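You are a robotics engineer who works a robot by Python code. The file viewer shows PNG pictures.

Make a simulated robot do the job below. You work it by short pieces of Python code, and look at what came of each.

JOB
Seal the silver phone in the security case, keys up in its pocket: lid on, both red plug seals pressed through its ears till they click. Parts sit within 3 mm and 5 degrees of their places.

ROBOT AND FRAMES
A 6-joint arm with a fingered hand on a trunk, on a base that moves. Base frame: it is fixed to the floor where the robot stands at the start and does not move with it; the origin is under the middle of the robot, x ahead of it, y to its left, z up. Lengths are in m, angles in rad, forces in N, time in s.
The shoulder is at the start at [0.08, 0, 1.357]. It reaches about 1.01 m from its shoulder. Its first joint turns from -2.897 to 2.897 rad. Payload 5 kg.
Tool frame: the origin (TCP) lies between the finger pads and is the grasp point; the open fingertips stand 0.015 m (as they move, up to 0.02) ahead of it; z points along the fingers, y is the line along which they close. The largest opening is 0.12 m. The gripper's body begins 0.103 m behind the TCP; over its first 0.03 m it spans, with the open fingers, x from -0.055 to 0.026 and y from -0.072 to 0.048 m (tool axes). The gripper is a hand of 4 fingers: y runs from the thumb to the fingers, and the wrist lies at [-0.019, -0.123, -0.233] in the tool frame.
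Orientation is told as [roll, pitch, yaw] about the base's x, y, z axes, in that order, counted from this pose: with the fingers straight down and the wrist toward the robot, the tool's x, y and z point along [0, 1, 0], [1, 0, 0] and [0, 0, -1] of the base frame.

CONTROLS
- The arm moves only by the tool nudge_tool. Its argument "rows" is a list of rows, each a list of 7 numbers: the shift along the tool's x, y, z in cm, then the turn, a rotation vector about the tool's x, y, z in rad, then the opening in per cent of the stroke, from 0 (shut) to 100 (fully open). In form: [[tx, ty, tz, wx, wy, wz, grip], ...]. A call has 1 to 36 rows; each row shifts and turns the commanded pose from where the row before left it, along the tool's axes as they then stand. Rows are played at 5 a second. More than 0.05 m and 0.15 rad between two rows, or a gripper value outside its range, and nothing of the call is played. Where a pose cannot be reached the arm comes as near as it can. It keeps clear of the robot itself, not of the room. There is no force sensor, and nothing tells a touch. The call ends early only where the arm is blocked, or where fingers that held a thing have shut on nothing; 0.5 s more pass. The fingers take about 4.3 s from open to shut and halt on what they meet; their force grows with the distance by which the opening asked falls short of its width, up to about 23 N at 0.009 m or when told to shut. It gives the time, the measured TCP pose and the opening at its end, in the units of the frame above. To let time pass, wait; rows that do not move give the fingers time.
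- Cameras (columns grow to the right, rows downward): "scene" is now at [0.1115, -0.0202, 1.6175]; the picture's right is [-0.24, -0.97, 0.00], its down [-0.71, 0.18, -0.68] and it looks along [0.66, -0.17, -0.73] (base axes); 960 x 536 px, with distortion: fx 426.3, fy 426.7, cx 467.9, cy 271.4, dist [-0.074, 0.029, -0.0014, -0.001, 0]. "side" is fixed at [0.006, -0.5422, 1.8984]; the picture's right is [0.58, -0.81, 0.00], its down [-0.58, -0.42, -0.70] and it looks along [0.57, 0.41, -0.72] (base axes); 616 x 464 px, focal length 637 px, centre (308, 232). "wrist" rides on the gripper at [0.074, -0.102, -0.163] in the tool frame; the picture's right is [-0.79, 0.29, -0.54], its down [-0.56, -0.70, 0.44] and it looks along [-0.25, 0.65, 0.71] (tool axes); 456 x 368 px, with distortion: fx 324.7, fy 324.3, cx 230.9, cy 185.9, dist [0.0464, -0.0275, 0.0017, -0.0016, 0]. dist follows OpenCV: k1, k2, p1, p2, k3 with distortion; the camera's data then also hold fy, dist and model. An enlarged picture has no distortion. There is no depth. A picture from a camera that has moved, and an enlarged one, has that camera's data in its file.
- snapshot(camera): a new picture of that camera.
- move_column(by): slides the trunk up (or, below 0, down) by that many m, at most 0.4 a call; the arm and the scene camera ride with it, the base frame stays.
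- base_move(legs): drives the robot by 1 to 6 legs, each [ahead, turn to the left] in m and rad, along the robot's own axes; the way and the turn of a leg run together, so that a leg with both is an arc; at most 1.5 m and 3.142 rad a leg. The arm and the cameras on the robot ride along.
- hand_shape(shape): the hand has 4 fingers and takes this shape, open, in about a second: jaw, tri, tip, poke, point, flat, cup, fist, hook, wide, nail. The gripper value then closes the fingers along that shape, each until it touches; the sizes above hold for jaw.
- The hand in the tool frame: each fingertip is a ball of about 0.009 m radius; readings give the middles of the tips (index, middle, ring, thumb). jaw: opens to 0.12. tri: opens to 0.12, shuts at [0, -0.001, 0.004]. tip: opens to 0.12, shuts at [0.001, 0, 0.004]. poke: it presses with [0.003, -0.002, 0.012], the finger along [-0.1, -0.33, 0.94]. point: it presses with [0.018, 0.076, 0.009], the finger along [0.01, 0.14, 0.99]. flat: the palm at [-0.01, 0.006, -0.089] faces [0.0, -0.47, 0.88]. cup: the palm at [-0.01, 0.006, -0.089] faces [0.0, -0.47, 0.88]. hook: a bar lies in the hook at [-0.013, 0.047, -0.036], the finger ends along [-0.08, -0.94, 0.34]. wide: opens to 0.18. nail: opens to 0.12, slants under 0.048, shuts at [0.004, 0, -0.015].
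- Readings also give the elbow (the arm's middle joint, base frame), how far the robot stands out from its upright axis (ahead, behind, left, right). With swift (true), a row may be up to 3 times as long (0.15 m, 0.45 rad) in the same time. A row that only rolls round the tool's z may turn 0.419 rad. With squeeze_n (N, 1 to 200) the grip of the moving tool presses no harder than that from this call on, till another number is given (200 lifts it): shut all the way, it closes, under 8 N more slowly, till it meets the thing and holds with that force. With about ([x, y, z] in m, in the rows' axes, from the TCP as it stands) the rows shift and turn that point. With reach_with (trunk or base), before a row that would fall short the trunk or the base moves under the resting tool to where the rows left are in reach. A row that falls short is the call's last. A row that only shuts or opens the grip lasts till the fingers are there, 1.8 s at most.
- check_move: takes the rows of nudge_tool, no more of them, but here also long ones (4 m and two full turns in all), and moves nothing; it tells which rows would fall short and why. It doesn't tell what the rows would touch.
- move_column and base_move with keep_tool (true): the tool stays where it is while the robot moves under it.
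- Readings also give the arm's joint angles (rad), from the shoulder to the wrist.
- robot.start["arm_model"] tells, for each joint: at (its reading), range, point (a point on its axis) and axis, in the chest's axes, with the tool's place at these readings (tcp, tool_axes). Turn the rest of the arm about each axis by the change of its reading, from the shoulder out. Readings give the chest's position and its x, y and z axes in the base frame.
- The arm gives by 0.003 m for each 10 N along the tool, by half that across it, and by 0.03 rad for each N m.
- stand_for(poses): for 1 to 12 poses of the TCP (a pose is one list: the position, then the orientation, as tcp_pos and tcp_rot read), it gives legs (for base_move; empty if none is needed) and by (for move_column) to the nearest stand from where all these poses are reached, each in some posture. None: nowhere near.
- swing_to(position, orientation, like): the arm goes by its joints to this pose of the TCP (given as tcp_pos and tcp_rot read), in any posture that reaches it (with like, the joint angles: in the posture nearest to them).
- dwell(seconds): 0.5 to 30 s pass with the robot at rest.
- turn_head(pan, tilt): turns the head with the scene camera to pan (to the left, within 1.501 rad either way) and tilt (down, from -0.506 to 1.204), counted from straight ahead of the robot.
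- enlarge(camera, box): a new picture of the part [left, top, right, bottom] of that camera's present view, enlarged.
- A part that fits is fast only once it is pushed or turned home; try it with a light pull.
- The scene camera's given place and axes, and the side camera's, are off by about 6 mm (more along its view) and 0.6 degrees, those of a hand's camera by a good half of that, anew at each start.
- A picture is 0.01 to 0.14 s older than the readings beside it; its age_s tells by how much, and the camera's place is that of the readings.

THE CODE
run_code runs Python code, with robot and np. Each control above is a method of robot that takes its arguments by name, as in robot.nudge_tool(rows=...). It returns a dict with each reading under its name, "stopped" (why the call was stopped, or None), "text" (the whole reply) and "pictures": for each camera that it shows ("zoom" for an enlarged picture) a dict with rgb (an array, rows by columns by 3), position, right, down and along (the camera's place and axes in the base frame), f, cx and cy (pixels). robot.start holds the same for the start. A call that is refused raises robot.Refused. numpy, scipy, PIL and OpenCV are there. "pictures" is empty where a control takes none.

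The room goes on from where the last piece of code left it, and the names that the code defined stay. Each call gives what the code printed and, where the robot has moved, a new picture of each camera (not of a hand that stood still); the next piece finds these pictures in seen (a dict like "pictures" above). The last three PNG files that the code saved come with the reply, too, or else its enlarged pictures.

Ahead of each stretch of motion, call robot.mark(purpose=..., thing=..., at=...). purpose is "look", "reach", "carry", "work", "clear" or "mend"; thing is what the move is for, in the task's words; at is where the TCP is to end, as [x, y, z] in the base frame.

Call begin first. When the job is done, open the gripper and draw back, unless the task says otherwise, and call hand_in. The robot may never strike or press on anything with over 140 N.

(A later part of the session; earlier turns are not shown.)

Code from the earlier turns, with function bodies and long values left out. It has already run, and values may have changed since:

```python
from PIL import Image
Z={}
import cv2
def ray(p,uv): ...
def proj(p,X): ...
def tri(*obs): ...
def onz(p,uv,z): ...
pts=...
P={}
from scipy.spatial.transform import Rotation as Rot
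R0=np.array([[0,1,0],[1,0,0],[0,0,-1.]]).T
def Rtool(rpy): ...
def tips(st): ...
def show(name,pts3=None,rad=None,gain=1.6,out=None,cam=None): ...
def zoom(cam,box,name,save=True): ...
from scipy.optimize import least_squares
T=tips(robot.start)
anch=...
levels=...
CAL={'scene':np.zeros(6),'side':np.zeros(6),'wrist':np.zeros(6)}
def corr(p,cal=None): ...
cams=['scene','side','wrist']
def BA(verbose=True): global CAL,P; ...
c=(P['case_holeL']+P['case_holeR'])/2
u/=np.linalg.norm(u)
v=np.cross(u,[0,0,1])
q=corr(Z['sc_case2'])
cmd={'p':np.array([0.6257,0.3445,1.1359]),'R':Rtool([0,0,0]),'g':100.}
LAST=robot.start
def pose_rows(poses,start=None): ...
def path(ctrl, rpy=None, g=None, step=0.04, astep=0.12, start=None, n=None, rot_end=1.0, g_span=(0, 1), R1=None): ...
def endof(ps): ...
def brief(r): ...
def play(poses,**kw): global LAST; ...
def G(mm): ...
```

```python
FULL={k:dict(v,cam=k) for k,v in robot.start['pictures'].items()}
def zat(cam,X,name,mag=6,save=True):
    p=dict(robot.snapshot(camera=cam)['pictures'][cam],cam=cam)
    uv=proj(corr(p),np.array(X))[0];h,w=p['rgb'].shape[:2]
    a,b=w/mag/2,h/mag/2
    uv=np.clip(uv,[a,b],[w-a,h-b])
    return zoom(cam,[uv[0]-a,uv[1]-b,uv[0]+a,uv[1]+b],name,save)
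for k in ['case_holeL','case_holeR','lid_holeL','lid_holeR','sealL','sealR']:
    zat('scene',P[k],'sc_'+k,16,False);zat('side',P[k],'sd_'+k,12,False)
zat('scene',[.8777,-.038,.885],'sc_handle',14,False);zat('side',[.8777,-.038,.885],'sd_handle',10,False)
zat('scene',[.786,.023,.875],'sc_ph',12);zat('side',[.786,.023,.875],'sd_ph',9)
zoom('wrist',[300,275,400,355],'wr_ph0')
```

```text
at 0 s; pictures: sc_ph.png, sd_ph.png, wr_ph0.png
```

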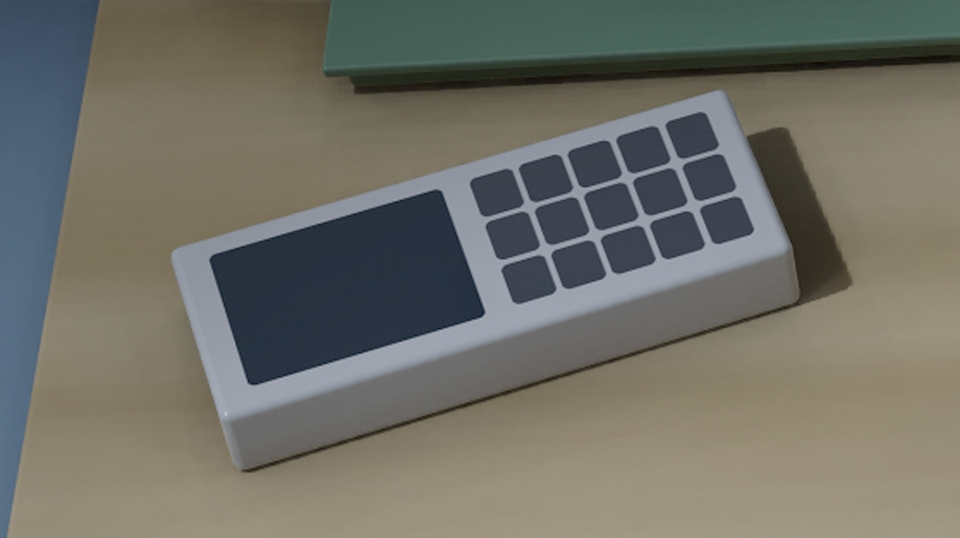

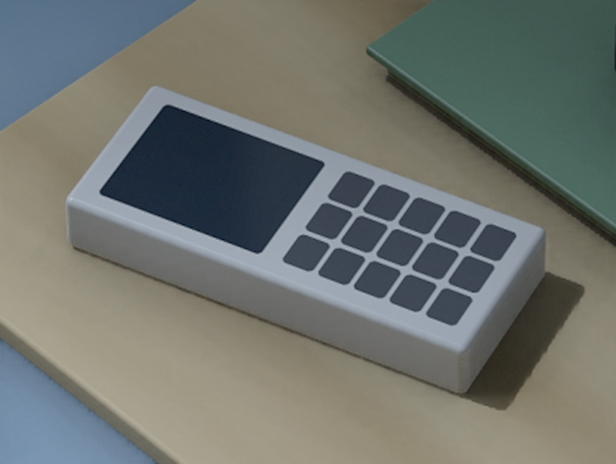

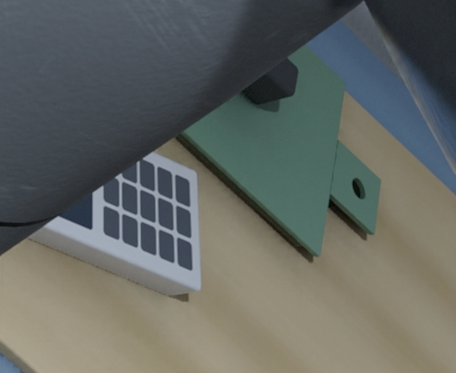

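```python
def blob(name,uv,win=40,frac=0.5,dark=True):
    im=Z[name]['rgb'].astype(float).mean(2);im=cv2.GaussianBlur(im,(0,0),0.8)
    if not dark: im=-im
    x,y=int(round(uv[0])),int(round(uv[1]));x0,y0=max(0,x-win),max(0,y-win)
    w=im[y0:y+win,x0:x+win];lo=im[y-1:y+2,x-1:x+2].mean();hi=np.percentile(w,90)
    n,l=cv2.connectedComponents((w<lo+frac*(hi-lo)).astype(np.uint8),connectivity=4)
    yy,xx=np.nonzero(l==l[y-y0,x-x0]);return (xx.mean()+x0,yy.mean()+y0)
kk={'k00':[(496,192),(351,190),None],'k02':[(528,279),(307,252),(111,222)],'k40':[(692,134),(493,242),(182,191)],'k42':[(727,220),(449,306),(184,254)],'k21':[(610,205),(398,246),(148,205)]}
for k,o in kk.items():
    pts[k]=tuple((n,blob(n,uv)) for n,uv in zip(['sc_ph','sd_ph','wr_ph0'],o) if uv);print(pts[k])
pts['lid_holeR']+=(('wr_ph0',(358.5,188)),)
pts['lid_FR']+=(('wr_ph0',(320,254)),)
BA(False)
for k in list(kk)+['case_holeL','case_holeR','board_FL','sealL','sealR','lab_TL','lab_TR']: print(k,P[k])
def phone_frame():
    a=P['k00']+P['k02']-P['k40']-P['k42'];a[2]=0;a/=np.linalg.norm(a);return a,np.cross(a,[0,0,1])
pu,pv=phone_frame();print('yaw',np.arctan2(pv[1],pv[0]))
zt=P['k21'][2];zb=P['board_FL'][2]
for n,uv,z in [('sc_ph',(450,168),zt-.0005),('sc_ph',(520,385),zb+.0005),('sc_ph',(505,335),zt-.0005),('sc_ph',(196,335),zt-.001),('sc_ph',(758,168),zt-.001),('sd_ph',(350,154),zt-.0005),('sd_ph',(260,319),zb+.0005),('sd_ph',(110,143),zt-.0005),('sd_ph',(506,330),zb+.0005)]:
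    d=onz(corr(Z[n]),uv,z)-P['k21'];print(n,uv,np.round([d@pv*1e3,d@pu*1e3],1))
```

```text
(('sc_ph', (np.float64(496.3460055096419), np.float64(192.3366391184573))), ('sd_ph', (np.float64(350.88971962616824), np.float64(189.33177570093457))))
(('sc_ph', (np.float64(528.378263185935), np.float64(279.0841768779968))), ('sd_ph', (np.float64(305.7954128440367), np.float64(252.49908256880735))), ('wr_ph0', (np.float64(110.81057268722466), np.float64(222.5066079295154))))
(('sc_ph', (np.float64(691.7117852975496), np.float64(134.87631271878647))), ('sd_ph', (np.float64(492.8586046511628), np.float64(242.04651162790697))), ('wr_ph0', (np.float64(182.2041884816754), np.float64(190.18586387434556))))
(('sc_ph', (np.float64(726.476862302483), np.float64(219.88148984198645))), ('sd_ph', (np.float64(448.79216043755696), np.float64(306.3646308113035))), ('wr_ph0', (np.float64(184.1031941031941), np.float64(253.47911547911548))))
(('sc_ph', (np.float64(610.7165924276169), np.float64(205.97048997772828))), ('sd_ph', (np.float64(399.31539888682744), np.float64(247.069573283859))), ('wr_ph0', (np.float64(147.15841584158414), np.float64(205.79207920792078))))
{'scene': array([-0.0042,  0.0061,  0.0086, -0.0088, -0.0017,  0.0044]), 'side': array([ 0.0055,  0.003 , -0.0015,  0.0007, -0.0053, -0.0004]), 'wrist': array([ 0.0027, -0.0013,  0.0007,  0.0002,  0.0022,  0.001 ])} 30.860077563473304 300
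k00 [0.8007 0.0196 0.8792]
k02 [0.7768 0.0161 0.8792]
k40 [ 0.8064 -0.0192  0.8792]
k42 [ 0.7825 -0.0227  0.8792]
k21 [ 0.7916 -0.0015  0.8792]
case_holeL [ 0.7531 -0.2166  0.9121]
case_holeR [ 0.7201 -0.4079  0.9121]
board_FL [0.7355 0.1212 0.8622]
sealL [ 0.8247 -0.3302  0.9055]
sealR [ 0.8157 -0.38    0.9055]
lab_TL [ 0.7002 -0.2546  0.8975]
lab_TR [ 0.6832 -0.3545  0.8975]
yaw 0.14617847615671106
sc_ph (450, 168) [22.3 26.2]
sc_ph (520, 385) [-22.8  26.6]
sc_ph (505, 335) [-23.6  27.3]
sc_ph (196, 335) [-0.5 81.2]
sc_ph (758, 168) [ -0.5 -29.3]
sd_ph (350, 154) [23.2 25.5]
sd_ph (260, 319) [-23.6  26.4]
sd_ph (110, 143) [-0.8 80.7]
sd_ph (506, 330) [  0.9 -29.1]
at 0 s; pictures: none, as the robot has not moved
```

```python
phc=P['k21']+0.026*pu;print(phc)
tgt=np.array([phc[0],phc[1],0.915])
robot.mark(purpose='reach',thing='silver phone',at=[float(phc[0]),float(phc[1]),0.879])
r=robot.hand_shape(shape='tip');brief(r)
ps=path([[0.74,0.12,1.08],[phc[0],phc[1],1.0],tgt],rpy=[0,0,0.146],g=G(60),g_span=(0,.8))
print(len(ps),robot.check_move(rows=pose_rows(ps))['text'])
r=play(ps)
S={}
S['h1']=r
zat('side',tgt+[0,0,.02],'sd_h1',4);zat('scene',tgt+[0,0,.02],'sc_h1',6);zoom('wrist',[0,0,456,368],'wr_h1')
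for n in ['sd_h1','sc_h1','wr_h1']: show(n,tips(r),.009,cam=corr(Z[n]))
```

```text
[0.7878 0.0243 0.8792]
stopped None
t 0.9
tcp_pos [0.6256, 0.3442, 1.1358]
tcp_rot [-0.002, 0.0, -0.001]
width 0.1161
fingertips [[-0.0006, 0.0634, 0.0048], [-0.0125, -0.0044, -0.0499], [-0.0327, -0.0085, -0.0639], [-0.0003, -0.0697, 0.002]]
joint angles [-0.656, 0.803, 0.0, 1.777, -0.417, -2.005, 0.367]
elbow [0.3355, 0.1951, 1.1028]
chest position [-0.0005, -0.0001, 1.357]
16 every row is in reach
fingertips at the last pose, as now bent (base frame): [[0.851, 0.034, 0.91], [0.786, 0.012, 0.965], [0.784, -0.009, 0.978], [0.719, 0.015, 0.913]]
stopped None
t 4.6
tcp_pos [0.7857, 0.0237, 0.9144]
tcp_rot [0.002, 0.001, 0.145]
width 0.0602
fingertips [[0.0, 0.0396, 0.0048], [-0.0118, -0.0044, -0.0562], [-0.0328, -0.0082, -0.0656], [0.0, -0.0398, 0.003]]
joint angles [0.021, 0.602, 0.0, 1.391, 0.101, -1.356, -0.154]
elbow [0.3408, -0.006, 1.0425]
chest position [-0.0004, -0.0003, 1.3571]
cmd [0.7878 0.0243 0.915 ] [0.    0.    0.146] 50.0
at 5 s; pictures: scene, wrist, side, sd_h1.png, sc_h1.png, wr_h1.png
```

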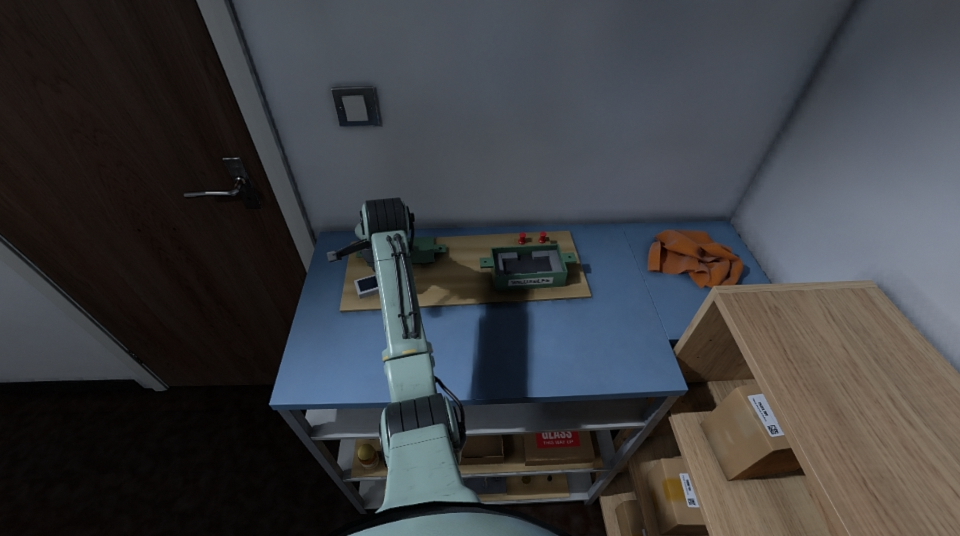

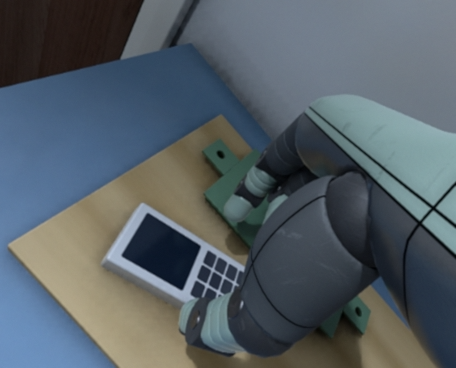

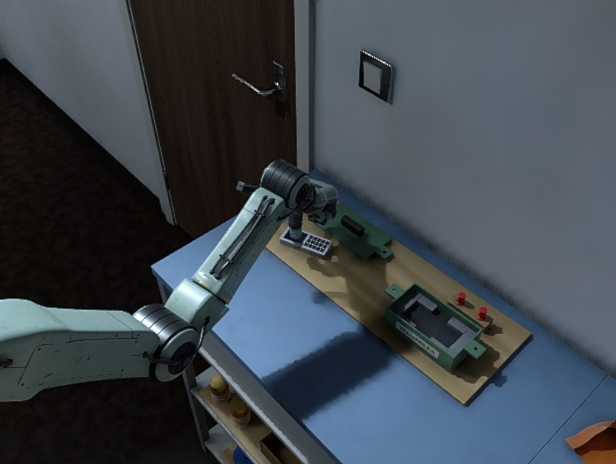

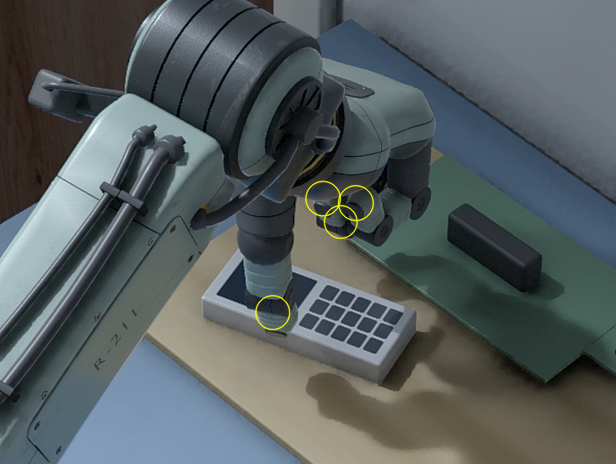

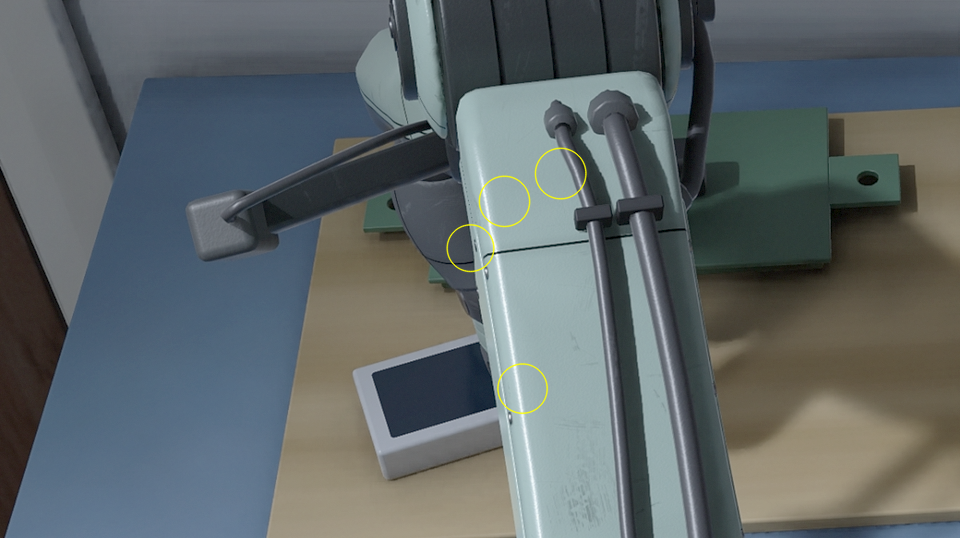

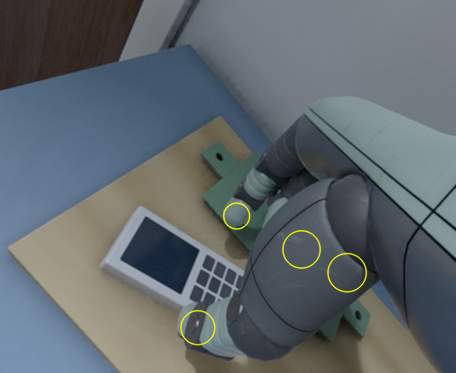

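```python
r=robot.snapshot(camera='wrist');print(r['text'],r.keys())
zoom('wrist',[180,125,305,226],'wr_h1a');zoom('wrist',[150,240,300,361],'wr_h1b');zat('side',tips(S['h1'])[3],'sd_h1b',10)
for n in ['wr_h1a','wr_h1b','sd_h1b']: show(n,tips(S['h1']),.009,cam=corr(Z[n]),gain=2)
print({k:v for k,v in Z['wr_h1a'].items() if k!='rgb'})
for k in ['lid_holeL','lid_FL']: print(k,proj(corr(Z['wr_h1a']),P[k]))
for k in kk: print(k,proj(corr(Z['wr_h1b']),P[k]))
```

```text
taken dict_keys(['stopped', 'text', 'taken', 'pictures'])
{'position': array([0.6765, 0.0819, 1.0769]), 'right': array([ 0.3986, -0.7407,  0.5407]), 'down': array([-0.6139, -0.6536, -0.4428]), 'along': array([ 0.6813, -0.1555, -0.7152]), 'f': 1186.3, 'cx': 185.6, 'cy': 224.2, 'age_s': 0.034, 'cam': 'wrist'}
lid_holeL [[149.9709 113.7623]]
lid_FL [[ 91.1564 254.8324]]
k00 [[184.6082  65.301 ]]
k02 [[148.9218 158.2131]]
k40 [[312.5627 144.467 ]]
k42 [[287.2386 238.7197]]
k21 [[235.0997 150.5979]]
at 5 s; pictures: wr_h1a.png, wr_h1b.png, sd_h1b.png
```

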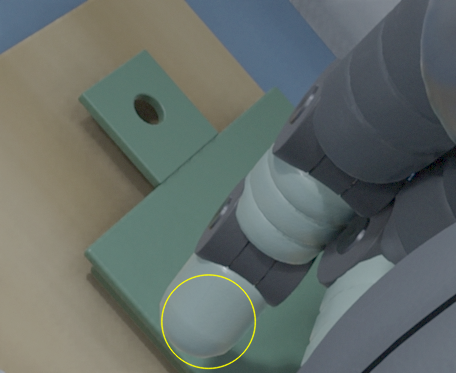

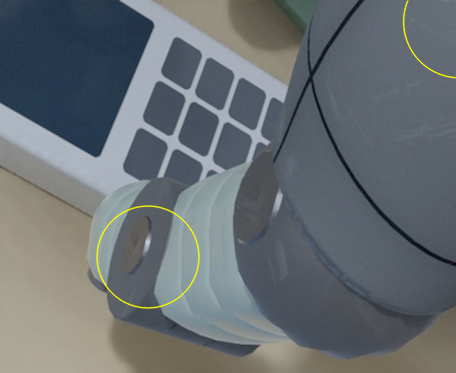

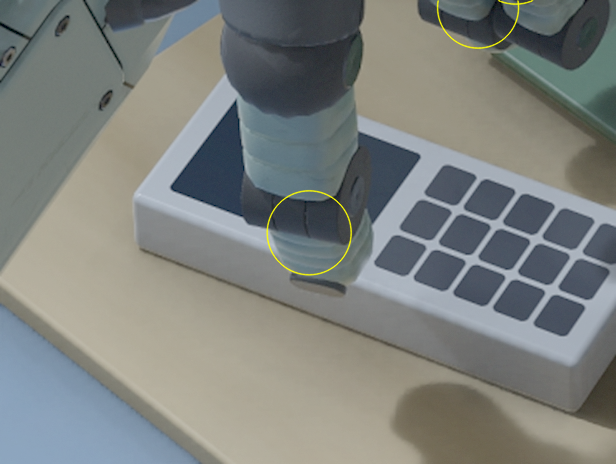

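```python
for n in ['sc_case','sc_h1','sd_case','sd_h1','wr0','wr_ph0','wr_h1','wr_h1a']:
    print(n,[Z[n][k] for k in ['position','right','down','along']])
print(S['h1']['pictures'].keys(), S['h1']['robot x, y, heading'])
for st,n in [(robot.start,'wr0'),(S['h1'],'wr_h1')]:
    R=Rtool(st['tcp_rot']);p=Z[n];print(R.T@(p['position']-st['tcp_pos']),R.T@p['right'],R.T@p['down'],R.T@p['along'])
AM=robot.start['arm_model']
def FK(qs,all=False):
    p=np.array(AM['tcp']);R=np.array(AM['tool_axes']).T;PP=np.array(AM['point'])
    for i in range(6,-1,-1):
        a=np.array(AM['axis'][i]);Q=Rot.from_rotvec(a*(qs[i]-AM['at'][i])).as_matrix();o=np.array(AM['point'][i])
        p=o+Q@(p-o);R=Q@R;PP[i+1:]=o+(PP[i+1:]-o)@Q.T
    return (p+[0,0,1.357],R,PP+[0,0,1.357]) if all else (p+[0,0,1.357],R)
p,R=FK(S['h1']['joint angles']);print(p,Rot.from_matrix(R@R0.T).as_euler('xyz'))
zoom('wrist',[90,190,250,319],'wr_h1c');zoom('wrist',[300,280,400,361],'wr_h1d');zoom('wrist',[0,100,240,294],'wr_h1e')
```

```text
sc_case [array([ 0.1115, -0.0202,  1.6175]), array([-0.2427, -0.9701,  0.0001]), array([-0.708 ,  0.1771, -0.6836]), array([ 0.6632, -0.166 , -0.7298])]
sc_h1 [array([ 0.1114, -0.0204,  1.6175]), array([-0.2427, -0.9701,  0.    ]), array([-0.708 ,  0.1772, -0.6836]), array([ 0.6632, -0.166 , -0.7298])]
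sd_case [array([ 0.006 , -0.5422,  1.8984]), array([ 0.5817, -0.8134,  0.    ]), array([-0.5829, -0.4168, -0.6975]), array([ 0.5673,  0.4057, -0.7166])]
sd_h1 [array([ 0.006 , -0.5422,  1.8984]), array([ 0.5817, -0.8134,  0.    ]), array([-0.5829, -0.4168, -0.6975]), array([ 0.5673,  0.4057, -0.7166])]
wr0 [array([0.5249, 0.4204, 1.2992]), array([ 0.2895, -0.7897,  0.5409]), array([-0.7017, -0.5595, -0.4411]), array([ 0.651 , -0.2519, -0.7161])]
wr_ph0 [array([0.5249, 0.4204, 1.2992]), array([ 0.2895, -0.7897,  0.5409]), array([-0.7017, -0.5595, -0.4411]), array([ 0.651 , -0.2519, -0.7161])]
wr_h1 [array([0.6765, 0.0819, 1.0769]), array([ 0.3986, -0.7407,  0.5407]), array([-0.6139, -0.6536, -0.4428]), array([ 0.6813, -0.1555, -0.7152])]
wr_h1a [array([0.6765, 0.0819, 1.0769]), array([ 0.3986, -0.7407,  0.5407]), array([-0.6139, -0.6536, -0.4428]), array([ 0.6813, -0.1555, -0.7152])]
dict_keys([]) [0.0019, -0.0023, 0.0]
[ 0.0758 -0.1009 -0.1636] [-0.7905  0.2903 -0.5393] [-0.5593 -0.7011  0.4422] [-0.2498  0.6513  0.7166]
[ 0.0737 -0.0998 -0.1623] [-0.7894  0.2869 -0.5426] [-0.5589 -0.7015  0.4424] [-0.2537  0.6524  0.714 ]
[0.7867 0.0243 0.9142] [-0.      0.0012  0.1439]
at 5 s; pictures: wr_h1c.png, wr_h1d.png, wr_h1e.png
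```

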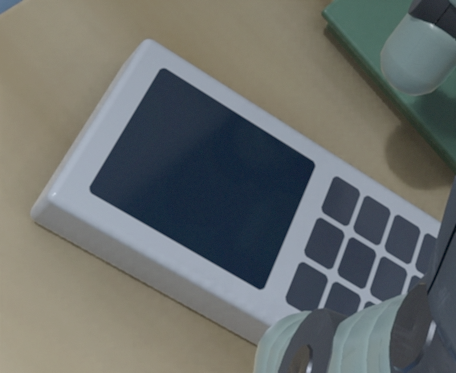

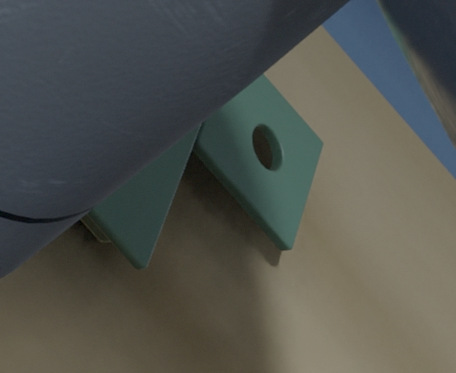

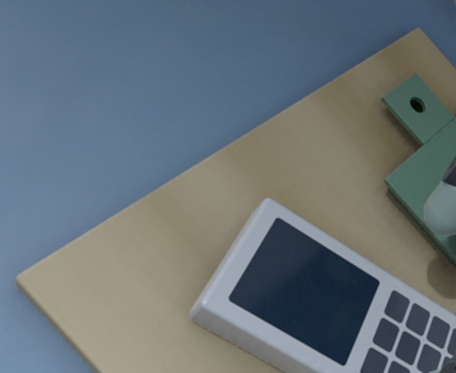

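```python
Mw=np.array([[-0.790,0.2886,-0.541],[-0.559,-0.7013,0.4423],[-0.2518,0.6518,0.7153]]).T
U,_,Vt=np.linalg.svd(Mw);Mw=U@Vt;tw=np.array([0.0742,-0.1016,-0.163])
def hand(n):
    p=Z[n];A=np.stack([p['right'],p['down'],p['along']],1);U,_,Vt=np.linalg.svd(A);A=U@Vt
    R=A@Mw.T;return p['position']-R@tw,R
def rpy(R): return Rot.from_matrix(R@R0.T).as_euler('xyz')
def htips(n,st):
    p,R=hand(n);return p+np.array(st['fingertips'])@R.T
for n in ['wr0','wr_h1']: print(hand(n)[0],rpy(hand(n)[1]))
pts['lid_holeL']+=(('wr_h1a',(148.5,108.5)),)
pts['lid_holeR']+=(('wr_h1d',(268,147)),)
pts['board_BL']+=(('wr_h1e',(419,27)),)
pts['board_FL']+=(('wr_h1e',(16,276)),)
pts['k00']+=(('wr_h1c',blob('wr_h1c',(340,202))),)
pts['k02']+=(('wr_h1c',blob('wr_h1c',(307,287))),)
print(pts['k00'],pts['k02'])
pts['scr']=(('sc_ph',blob('sc_ph',(345,287),170)),('sd_ph',blob('sd_ph',(212,180),130)))
T0=htips('wr0',robot.start);T1=htips('wr_h1',S['h1'])
anch=[('sc_hand0',(526,417),T0[0],.002),('sc_hand0',(611,400),T0[1],.002),('sc_hand0',(695,371),T0[2],.002),
('sd_hand0',(366,241),T0[0],.002),('sd_hand0',(405,259),T0[1],.002),('sd_hand0',(439,262),T0[2],.002),('sd_hand0',(151,397),T0[3],.002),
('wr_h1a',(206,312),T1[0],.0008),('wr_h1b',(147,240),T1[3],.0015),('sd_h1b',(321,245),T1[3],.0015)]
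BA(False)
def resid(names):
    for k in pts:
        for n,uv in pts[k]:
            if any(n.startswith(a) for a in names): print(k,n,np.round(proj(corr(Z[n]),P[k])[0]-uv,1))
    for n,uv,X,s in anch:
        q=corr(Z[n]);print(n,np.round((proj(q,X)[0]-uv)*((X-q['position'])@q['along'])/q['f']*1e3,1),'mm')
resid(['wr'])
for k in list(kk)+['case_holeL','case_holeR','board_FL','sealL','sealR','lab_TL','lab_TR']: print(k,P[k])
pu,pv=phone_frame();phc=P['k21']+0.026*pu;print(phc,np.arctan2(pv[1],pv[0]))
zat('wrist',T1[0],'wr_h1f',6);show('wr_h1f',T1,.009,cam=corr(Z['wr_h1f']))
for n in ['wr_h1b','sd_h1b']: show(n,T1,.009,cam=corr(Z[n]),gain=2)
```

```text
[0.6263 0.3462 1.1361] [-0.0004  0.0013  0.0003]
[0.7877 0.0231 0.9139] [ 0.0004 -0.0003  0.1438]
(('sc_ph', (np.float64(496.3460055096419), np.float64(192.3366391184573))), ('sd_ph', (np.float64(350.88971962616824), np.float64(189.33177570093457))), ('wr_h1c', (np.float64(340.4204451772465), np.float64(200.78565539983512)))) (('sc_ph', (np.float64(528.378263185935), np.float64(279.0841768779968))), ('sd_ph', (np.float64(305.7954128440367), np.float64(252.49908256880735))), ('wr_ph0', (np.float64(110.81057268722466), np.float64(222.5066079295154))), ('wr_h1c', (np.float64(316.77465857359635), np.float64(297.86722306525036))))
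{'scene': array([-0.0021,  0.0059,  0.0063, -0.0077, -0.0035,  0.004 ]), 'side': array([ 0.0049,  0.0031, -0.0032,  0.0018, -0.0056, -0.0014]), 'wrist': array([ 0.0035, -0.001 , -0.0006, -0.0006,  0.0045,  0.0005])} 53.892322594117495 322
lid_holeL wr_h1a [0.2 0.1]
lid_holeR wr_ph0 [-1.1 -1.5]
lid_holeR wr_h1d [0.2 0.6]
lid_FR wr_ph0 [-0.5  2. ]
board_BL wr_h1e [-0.   0.5]
board_FL wr_h1e [-0.2  0.5]
k00 wr_h1c [ 1.7 -0.1]
k02 wr_ph0 [1.6 1. ]
k02 wr_h1c [-6.3 -5.7]
k40 wr_ph0 [ 0.1 -0.4]
k42 wr_ph0 [ 0.1 -0.4]
k21 wr_ph0 [ 0.2 -0.4]
sc_hand0 [-1.4  1.1] mm
sc_hand0 [0.8 1.1] mm
sc_hand0 [-0.4  1.8] mm
sd_hand0 [ 2.2 -0.4] mm
sd_hand0 [ 0.7 -1.5] mm
sd_hand0 [-0.4  0.8] mm
sd_hand0 [ 1.7 -1.6] mm
wr_h1a [0.1 0.4] mm
wr_h1b [0.1 0.6] mm
sd_h1b [ 0. -2.] mm
k00 [0.7991 0.0197 0.8824]
k02 [0.7744 0.0156 0.8834]
k40 [ 0.8044 -0.0193  0.883 ]
k42 [ 0.7806 -0.0228  0.8829]
k21 [ 0.7897 -0.0016  0.8829]
case_holeL [ 0.7515 -0.2164  0.9156]
case_holeR [ 0.7187 -0.4075  0.9156]
board_FL [0.7349 0.1215 0.8655]
sealL [ 0.8231 -0.3298  0.9091]
sealR [ 0.8142 -0.3795  0.909 ]
lab_TL [ 0.6987 -0.2544  0.9011]
lab_TR [ 0.6817 -0.3542  0.9011]
[0.7859 0.0241 0.8829] 0.14693598742524797
at 5 s; pictures: wr_h1f.png, wr_h1b.png, sd_h1b.png
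```

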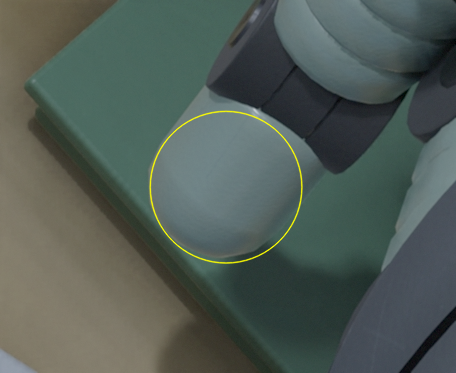

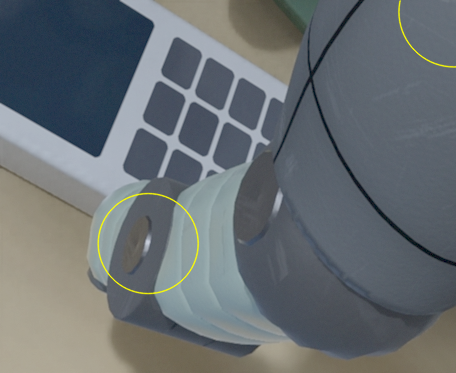

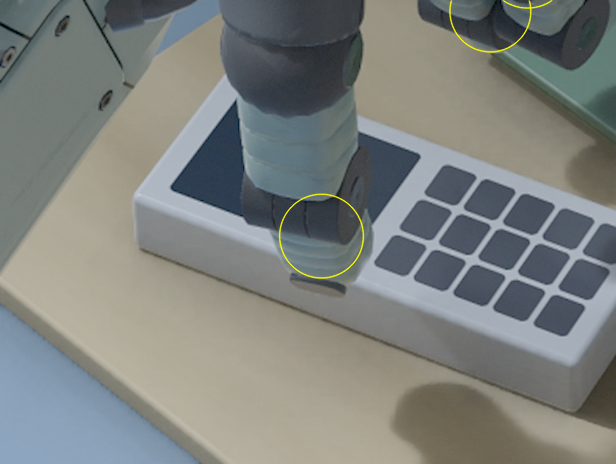

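```python
pts['k02']=pts['k02'][:-1]+(('wr_h1c',(307,286.5)),)
BA(False)
pu,pv=phone_frame();phc=P['k21']+0.026*pu;phy=np.arctan2(pv[1],pv[0]);print(phc,phy,P['board_FL'],P['case_holeL'],P['case_holeR'])
X,r=tri((corr(Z['sd_h1b']),(305,192)),(corr(Z['wr_h1b']),(190,275)));hp,hR=hand('wr_h1');print('thumb IP',hR.T@(X-hp),r)
from scipy.optimize import least_squares
def IK(p,R,q0):
    idx=[0,1,3,4,5,6]
    def f(x):
        q=np.zeros(7);q[idx]=x;a,B=FK(q);return np.r_[a-p,0.3*Rot.from_matrix(B.T@R).as_rotvec()]
    s=least_squares(f,np.array(q0)[idx]);q=np.zeros(7);q[idx]=s.x;return q,np.sqrt(2*s.cost)
ps=path([[phc[0],phc[1],0.908]],rpy=[0,-0.008,phy-np.pi/2],g=100,astep=0.25,g_span=(0,.8))
ps2=path([[phc[0],phc[1],0.884]],start=endof(ps))
ps3=path([[phc[0],phc[1],1.0],[.735,-.312,1.0],[.735,-.312,.91]],rpy=[0,-0.008,-.171-np.pi/2],start=endof(ps2))
q=LAST['joint angles']
for p,R,g in ps+ps2+ps3:
    q,e=IK(p,R,q);print(p,q,round(e,4),FK(q,True)[2][3])
print(robot.check_move(rows=pose_rows(ps+ps2+ps3))['text'])
```

```text
{'scene': array([-0.0048,  0.0061,  0.0074, -0.0076, -0.0016,  0.0043]), 'side': array([ 0.0037,  0.0023, -0.0009,  0.0015, -0.0051, -0.0011]), 'wrist': array([ 0.0038, -0.0007, -0.0007,  0.0005,  0.0031,  0.0001])} 34.24469401393751 322
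[0.786  0.0248 0.8829] 0.14884963704724896 [0.7347 0.1213 0.8658] [ 0.7515 -0.2154  0.9157] [ 0.7186 -0.4062  0.9157]
thumb IP [-0.0001 -0.0482 -0.0184] [np.float64(0.000506073283614078), np.float64(0.0005060732836140016)]
[0.7877 0.0243 0.9145] [ 0.0005  0.5956  0.      1.4029  0.027  -1.3527 -0.0417] 0.0 [ 0.3403 -0.0003  1.0418]
[0.7875 0.0243 0.9138] [-0.0329  0.589   0.      1.4123 -0.09   -1.3603  0.1342] 0.0 [0.3381 0.0084 1.0401]
[0.7873 0.0244 0.913 ] [-0.0746  0.5938  0.      1.4007 -0.2318 -1.3872  0.3519] 0.0 [0.339  0.0192 1.0413]
[0.7871 0.0245 0.912 ] [-0.1183  0.616   0.      1.357  -0.3757 -1.4378  0.5898] 0.0 [0.3448 0.0313 1.0472]
[0.7868 0.0246 0.911 ] [-0.1568  0.6573  0.      1.2779 -0.4996 -1.507   0.829 ] 0.0 [0.3558 0.0435 1.0585]
[0.7865 0.0246 0.91  ] [-0.1854  0.7145  0.      1.168  -0.5886 -1.582   1.0554] 0.0 [0.3708 0.0544 1.0749]
[0.7863 0.0247 0.9092] [-0.2029  0.7805  0.      1.0393 -0.6394 -1.6479  1.2586] 0.0 [0.3874 0.0631 1.0951]
[0.7861 0.0247 0.9085] [-0.2113  0.8456  0.      0.9103 -0.6587 -1.6938  1.4263] 0.0 [0.4029 0.0691 1.116 ]
[0.786  0.0248 0.908 ] [-0.2142  0.896   0.      0.8087 -0.6605 -1.7165  1.5407] 0.0 [0.4141 0.0726 1.133 ]
[0.786  0.0248 0.884 ] [-0.2142  0.8977  0.      0.7351 -0.6553 -1.6596  1.5849] 0.0 [0.4145 0.0727 1.1336]
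[0.7857 0.0228 0.899 ] [-0.2117  0.8993  0.      0.7758 -0.6581 -1.6988  1.5664] 0.0 [0.415  0.0719 1.1341]
[0.7843 0.0134 0.9182] [-0.1989  0.8959  0.      0.8388 -0.6638 -1.7484  1.5327] 0.0 [0.4152 0.0674 1.133 ]
[ 0.7814 -0.0057  0.9368] [-0.1724  0.8873  0.      0.9104 -0.6715 -1.7947  1.4887] 0.0 [0.4149 0.0582 1.13  ]
[ 0.7773 -0.0326  0.9518] [-0.1345  0.8767  0.      0.976  -0.6791 -1.8295  1.4429] 0.0 [0.4145 0.0451 1.1265]
[ 0.7724 -0.0648  0.9629] [-0.0883  0.867   0.      1.0284 -0.6848 -1.8512  1.4002] 0.0 [0.414  0.0295 1.1232]
[ 0.7671 -0.1001  0.9702] [-0.0367  0.8597  0.      1.0649 -0.6875 -1.8601  1.3635] 0.0 [0.4134 0.0121 1.1207]
[ 0.7615 -0.137   0.9739] [ 0.018   0.8557  0.      1.0844 -0.6869 -1.8571  1.3344] 0.0 [ 0.4126 -0.0061  1.1194]
[ 0.7559 -0.1742  0.9743] [ 0.0733  0.8552  0.      1.0864 -0.6832 -1.8431  1.3141] 0.0 [ 0.4116 -0.0245  1.1192]
[ 0.7504 -0.2101  0.9713] [ 0.1269  0.8582  0.      1.0715 -0.6771 -1.8192  1.3032] 0.0 [ 0.4106 -0.0423  1.1202]
[ 0.7454 -0.2435  0.965 ] [ 0.1763  0.8641  0.      1.0405 -0.6697 -1.7865  1.3023] 0.0 [ 0.4094 -0.0589  1.1222]
[ 0.741  -0.2727  0.955 ] [ 0.2192  0.8719  0.      0.9951 -0.6622 -1.7462  1.3119] 0.0 [ 0.4084 -0.0733  1.1248]
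[ 0.7375 -0.2954  0.9413] [ 0.2522  0.8802  0.      0.938  -0.6558 -1.7006  1.3331] 0.0 [ 0.4077 -0.0846  1.1276]
[ 0.7355 -0.3088  0.9247] [ 0.2711  0.887   0.      0.8756 -0.6519 -1.6553  1.3656] 0.0 [ 0.4075 -0.0912  1.1299]
[ 0.735 -0.312  0.91 ] [ 0.2752  0.8913  0.      0.824  -0.6508 -1.6223  1.4004] 0.0 [ 0.4081 -0.0928  1.1314]
every row is in reach
fingertips at the last pose, as now bent (base frame): [[0.729, -0.35, 0.905], [0.724, -0.305, 0.966], [0.704, -0.298, 0.976], [0.742, -0.272, 0.906]]
at 5 s; pictures: scene, wrist, side
```

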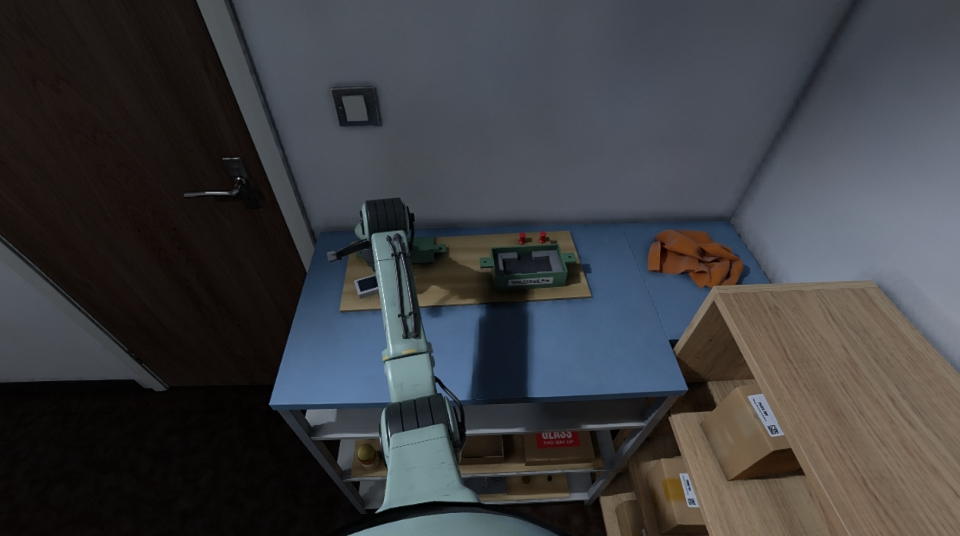

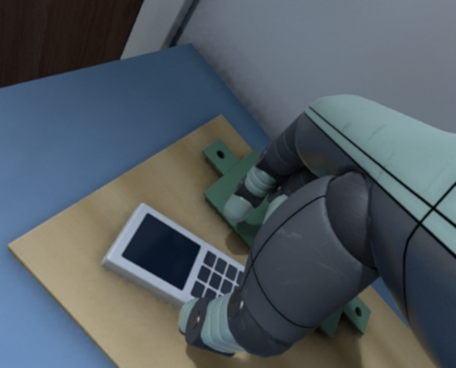

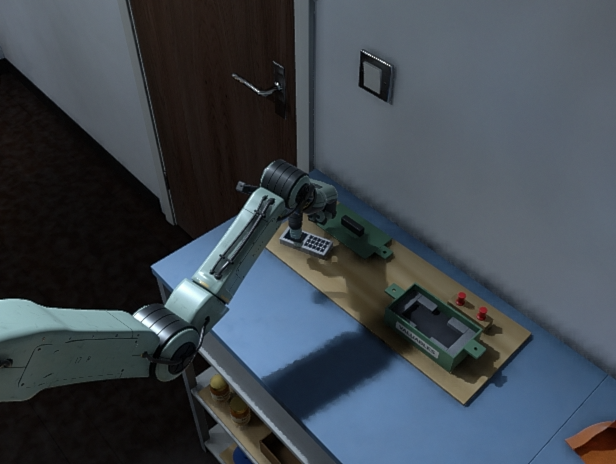

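```python
robot.mark(purpose='reach',thing='silver phone',at=[float(phc[0]),float(phc[1]),0.884])
ps=path([[phc[0],phc[1]+.0005,0.905]],rpy=[0,-0.008,phy-np.pi/2],g=100,astep=0.145,g_span=(0,.8))
r=play(ps);S['h2']=r
zat('side',phc+[0,0,.02],'sd_h2',5.5);zat('scene',phc+[0,0,.02],'sc_h2',8);zoom('wrist',[0,0,456,368],'wr_h2')
print(hand('wr_h2')[0],rpy(hand('wr_h2')[1]))
for n in ['sd_h2','sc_h2','wr_h2']: show(n,htips('wr_h2',r),.009,cam=corr(Z[n]))
```

```text
stopped None
t 8.1
tcp_pos [0.786, 0.0245, 0.9051]
tcp_rot [0.002, -0.004, -1.416]
width 0.1129
fingertips [[0.0007, 0.067, 0.0038], [-0.0118, -0.0044, -0.0562], [-0.0328, -0.0082, -0.0656], [-0.0002, -0.0703, 0.0019]]
joint angles [-0.215, 0.89, 0.0, 0.812, -0.658, -1.71, 1.541]
elbow [0.4122, 0.0719, 1.1322]
chest position [-0.0003, -0.0003, 1.357]
cmd [0.786  0.0253 0.905 ] [ 0.     -0.008  -1.4219] 100.0
[0.786  0.0262 0.9061] [-0.0005 -0.0086 -1.4158]
at 12 s; pictures: scene, wrist, side, sd_h2.png, sc_h2.png, wr_h2.png
```

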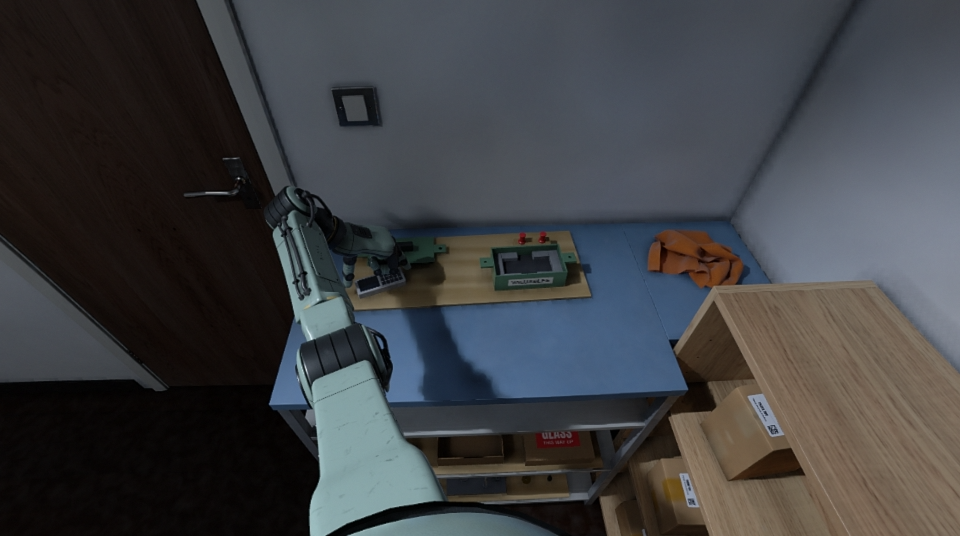

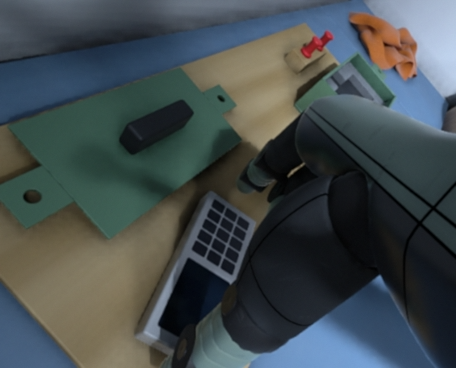

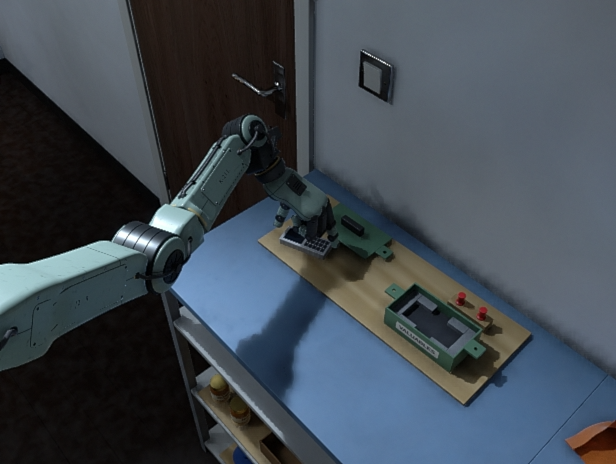

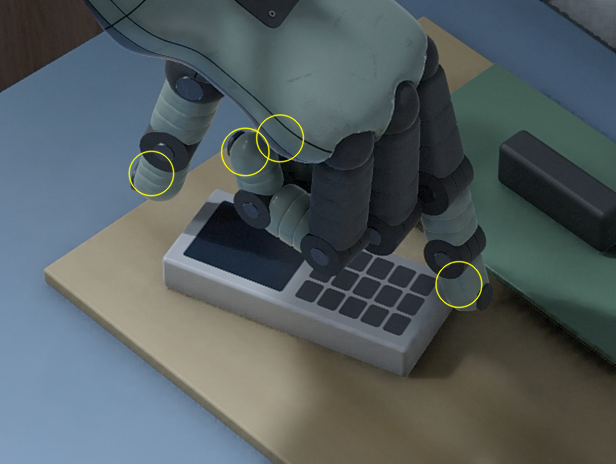

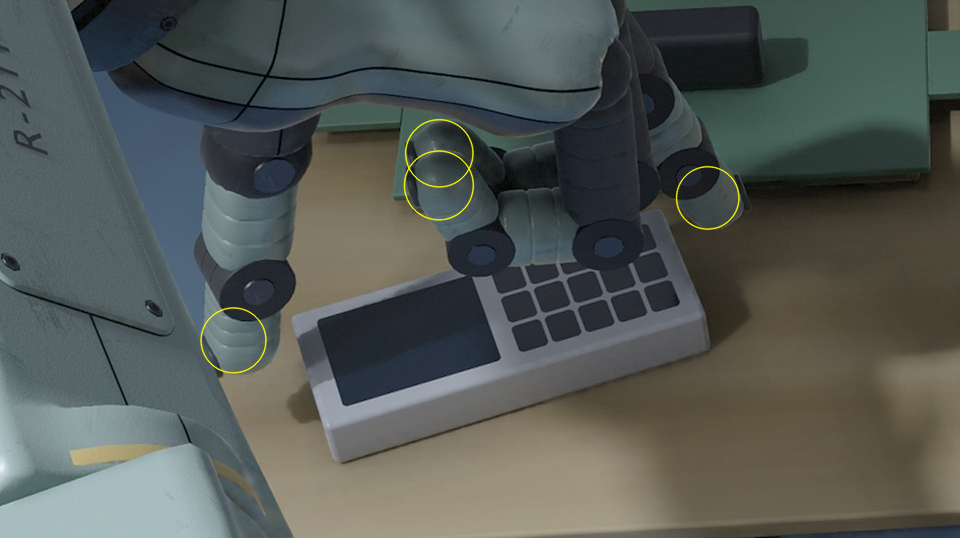

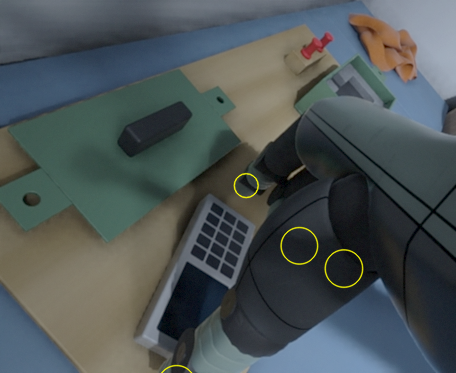

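```python
zat('wrist',P['k21'],'wr_h2a',4,False);zat('wrist',P['lid_holeL'],'wr_h2b',5,False);zat('wrist',P['lid_holeR'],'wr_h2c',5,False);zat('wrist',P['sealL'],'wr_h2d',5,False)
zat('wrist',[.877,-.038,.89],'wr_handle',4,False)
for k,n in [(k,'wr_h2a') for k in kk]+[('lid_holeL','wr_h2b'),('lid_holeR','wr_h2c'),('sealL','wr_h2d'),('sealR','wr_h2d')]: print(k,n,proj(corr(Z[n]),P[k])[0])
def mosaic(names,out,gain=1.8,cols=2):
    ims=[np.clip(255*(Z[n]['rgb']/255.)**(1/gain),0,255).astype(np.uint8) for n in names]
    while len(ims)%cols: ims.append(ims[0]*0)
    Image.fromarray(np.vstack([np.hstack(ims[i:i+cols]) for i in range(0,len(ims),cols)])).save(out+'.png')
T2=htips('wr_h2',S['h2'])
zat('scene',T2[0],'sc_h2i',16,False);zat('scene',T2[3],'sc_h2t',16,False);zat('side',T2[0],'sd_h2i',14,False);zat('side',T2[3],'sd_h2t',14,False)
def overlay(n,X,rads,gain=2):
    q=corr(Z[n]);im=np.clip(255*(Z[n]['rgb']/255.)**(1/gain),0,255).astype(np.uint8).copy()
    for x,rd in zip(X,rads):
        u=proj(q,x)[0];r=rd*q['f']/((x-q['position'])@q['along'])
        if abs(u).max()<1e4: cv2.circle(im,(int(u[0]*16),int(u[1]*16)),int(r*16),(255,255,0),1,cv2.LINE_AA,4)
    return im
def crop(im,uv,s=150):
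    im=np.pad(im,((s,s),(s,s),(0,0)));x,y=int(uv[0]),int(uv[1]);return im[y:y+2*s,x:x+2*s]
ims=[]
for n,i in [('sc_h2i',0),('sc_h2t',3),('sd_h2i',0),('sd_h2t',3)]:
    uv=proj(corr(Z[n]),T2[i])[0];print(n,uv,Z[n]['f']);ims.append(crop(overlay(n,[T2[i]],[.009 if i==0 else .0102]),uv))
Image.fromarray(np.vstack([np.hstack(ims[:2]),np.hstack(ims[2:])])).save('m2.png')
mosaic(['wr_h2a','wr_h2b','wr_h2c','wr_h2d'],'m1')
```

```text
k00 wr_h2a [137.3817 242.2084]
k02 wr_h2a [247.1958 313.6005]
k40 wr_h2a [210.1794  73.4344]
k42 wr_h2a [309.0585 142.0039]
k21 wr_h2a [227.7873 188.6106]
lid_holeL wr_h2b [133.3641 185.2308]
lid_holeR wr_h2c [228.0902 185.9602]
sealL wr_h2d [226.4307 184.8995]
sealR wr_h2d [286.2225 157.11  ]
sc_h2i [482.6261 269.7171] 6289.8
sc_h2t [478.6971 268.2524] 6289.8
sd_h2i [302.118  232.4195] 8698.8
sd_h2t [311.3135 234.8641] 8923.8
at 26 s; pictures: m2.png, m1.png
```

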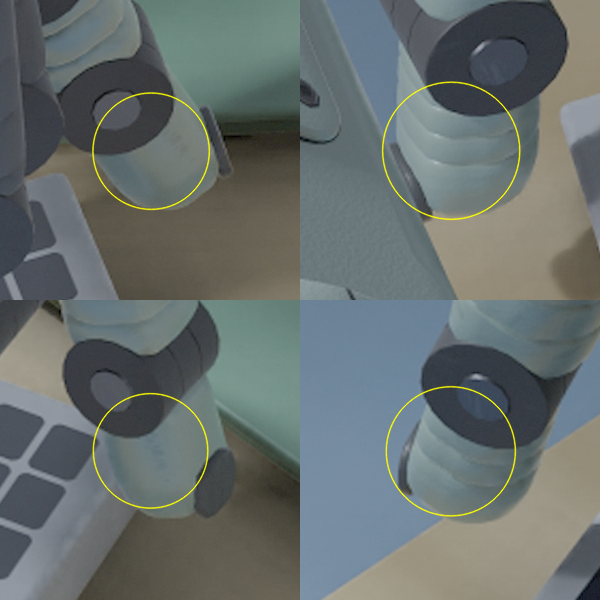

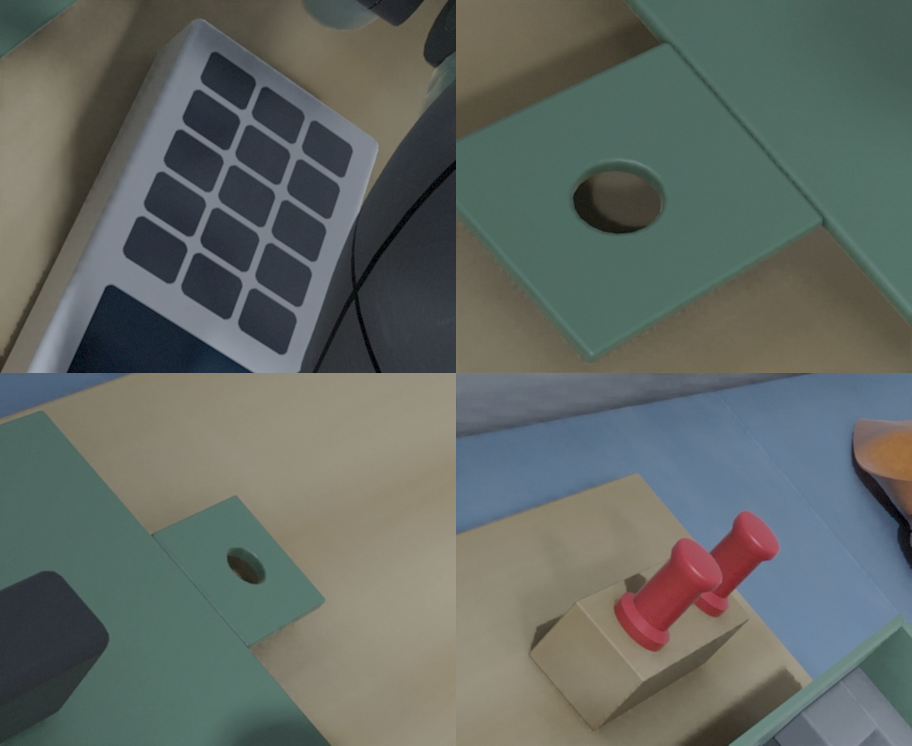

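```python
for k,uv in {'k00':(155,250),'k02':(267,321),'k40':(228,80),'k42':(328,149),'k21':(246,196)}.items():
    b=blob('wr_h2a',uv,45,.4);print(b,uv);pts[k]+=(('wr_h2a',b if np.hypot(b[0]-uv[0],b[1]-uv[1])<3 else uv),)
pts['lid_holeL']+=(('wr_h2b',(162.5,196.5)),)
pts['lid_holeR']+=(('wr_h2c',(246,192.5)),)
pts['lid_BR']+=(('wr_h2c',(43,37)),)
pts['sealL']+=(('wr_h2d',(243,189)),)
pts['sealR']+=(('wr_h2d',(302,161)),)
anch+=[('sc_h2i',(482.6+9,269.7+2),T2[0],.0008),('sc_h2t',(478.7+17,268.3-1),T2[3],.0008),('sd_h2i',(302.1+14,232.4+8),T2[0],.0008),('sd_h2t',(311.3+21,234.9+6),T2[3],.0008)]
BA(False);resid(['wr'])
pu,pv=phone_frame();phc=P['k21']+0.026*pu;phy=np.arctan2(pv[1],pv[0]);print(phc,phy,P['board_FL'],P['case_holeL'],P['case_holeR'],np.linalg.norm(P['sealL']-P['sealR']),np.linalg.norm(P['lab_TL']-P['lab_TR']))
for n in ['wr_h2','wr_h2a','wr_h2d']: print(hand(n)[0],rpy(hand(n)[1]))
for t in T2[[0,3]]: d=t-phc;print(d@pv,d@pu,d[2])
```

```text
(np.float64(154.84819369715603), np.float64(249.45810914681016)) (155, 250)
(np.float64(267.08375), np.float64(321.1641666666667)) (267, 321)
(np.float64(228.14438502673795), np.float64(79.62085561497327)) (228, 80)
(np.float64(326.8452380952381), np.float64(148.4)) (328, 149)
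(np.float64(246.46698795180723), np.float64(195.75084337349398)) (246, 196)
{'scene': array([-0.0074,  0.0062,  0.0086, -0.0074, -0.0006,  0.004 ]), 'side': array([ 0.0006,  0.0007,  0.0041,  0.0011, -0.0045, -0.0012]), 'wrist': array([ 0.0032, -0.0014, -0.0027, -0.0019,  0.0038, -0.0021])} 45.47696246171131 350
sealL wr_h2d [-0.2  0. ]
sealR wr_h2d [-0.3 -0.2]
lid_holeL wr_h1a [ 0.1 -1.7]
lid_holeL wr_h2b [ 0.3 -0. ]
lid_holeR wr_ph0 [-0.6 -0.2]
lid_holeR wr_h1d [-0.3  0.6]
lid_holeR wr_h2c [-0.4 -0.2]
lid_FR wr_ph0 [-0.8  2.5]
lid_BR wr_h2c [0.3 0.4]
board_BL wr_h1e [ 0.5 -0.4]
board_FL wr_h1e [-0.6  0.1]
k00 wr_h1c [ 0.6 -1.2]
k00 wr_h2a [ 0.2 -0.1]
k02 wr_ph0 [ 0.6 -0.4]
k02 wr_h1c [0.  1.1]
k02 wr_h2a [-0.4 -0.2]
k40 wr_ph0 [ 0.5 -0.2]
k40 wr_h2a [-0.1  0.4]
k42 wr_ph0 [ 0.5 -0.2]
k42 wr_h2a [-0.2  0.2]
k21 wr_ph0 [ 0.6 -0.2]
k21 wr_h2a [-0.2 -0.1]
sc_hand0 [-0.7  0.8] mm
sc_hand0 [1.6 0.8] mm
sc_hand0 [0.6 1.5] mm
sd_hand0 [ 3.1 -0.3] mm
sd_hand0 [ 1.7 -1.3] mm
sd_hand0 [0.7 1. ] mm
sd_hand0 [ 2.1 -1. ] mm
wr_h1a [0.4 0.4] mm
wr_h1b [ 0.5 -0.2] mm
sd_h1b [ 2.7 -0.4] mm
sc_h2i [ 0.  -0.3] mm
sc_h2t [-1.3  0.2] mm
sd_h2i [ 0.4 -0. ] mm
sd_h2t [-1.2  0.1] mm
[0.7836 0.026  0.886 ] 0.14580119378263381 [0.7327 0.1216 0.8691] [ 0.749  -0.2129  0.919 ] [ 0.7164 -0.4026  0.919 ] 0.0500815713948317 0.10051462569177305
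[0.786  0.0262 0.9061] [-0.0005 -0.0086 -1.4158]
[0.786  0.0262 0.9061] [-0.0005 -0.0086 -1.4158]
[0.786  0.0262 0.9061] [-0.0005 -0.0086 -1.4158]
0.0037129576208599856 -0.06724634114420053 0.016909528241854765
0.001554564488960034 0.07005088724163831 0.017632312203323175
at 26 s; pictures: none, as the robot has not moved
```

```python
robot.mark(purpose='reach',thing='silver phone',at=[0.7836,0.026,0.886])
ps=path([[0.7836,0.0248,0.897],[0.7836,0.0248,0.885]],rpy=[0,-0.008,-1.431],n=4,rot_end=.6)
e=endof(ps);ps+=[(e['p'],e['R'],100),(e['p'],e['R'],G(100))]
r=play(ps,squeeze_n=12);S['g1']=r
def look(tag,X,mags=(5.5,8),tipsdraw=False):
    zat('side',X,'sd_'+tag,mags[0]);zat('scene',X,'sc_'+tag,mags[1]);zat('wrist',X,'wr_'+tag,mags[2] if len(mags)>2 else 2)
    print('hand',hand('wr_'+tag)[0],rpy(hand('wr_'+tag)[1]))
look('g1',phc)
```

```text
stopped None
t 28.7
tcp_pos [0.7838, 0.0261, 0.8845]
tcp_rot [0.001, -0.004, -1.425]
width 0.1107
fingertips [[0.0008, 0.0611, 0.0053], [-0.0119, -0.0039, -0.0627], [-0.0335, -0.0086, -0.0719], [0.0, -0.0653, 0.0037]]
joint angles [-0.215, 0.881, 0.0, 0.77, -0.651, -1.676, 1.578]
elbow [0.4109, 0.0701, 1.1278]
chest position [-0.0006, -0.0003, 1.3571]
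cmd [0.7836 0.0248 0.885 ] [ 0.    -0.008 -1.431] 83.33333333333334
hand [0.7832 0.0261 0.8839] [ 0.0017 -0.0051 -1.4255]
at 29 s; pictures: scene, wrist, side, sd_g1.png, sc_g1.png, wr_g1.png
```

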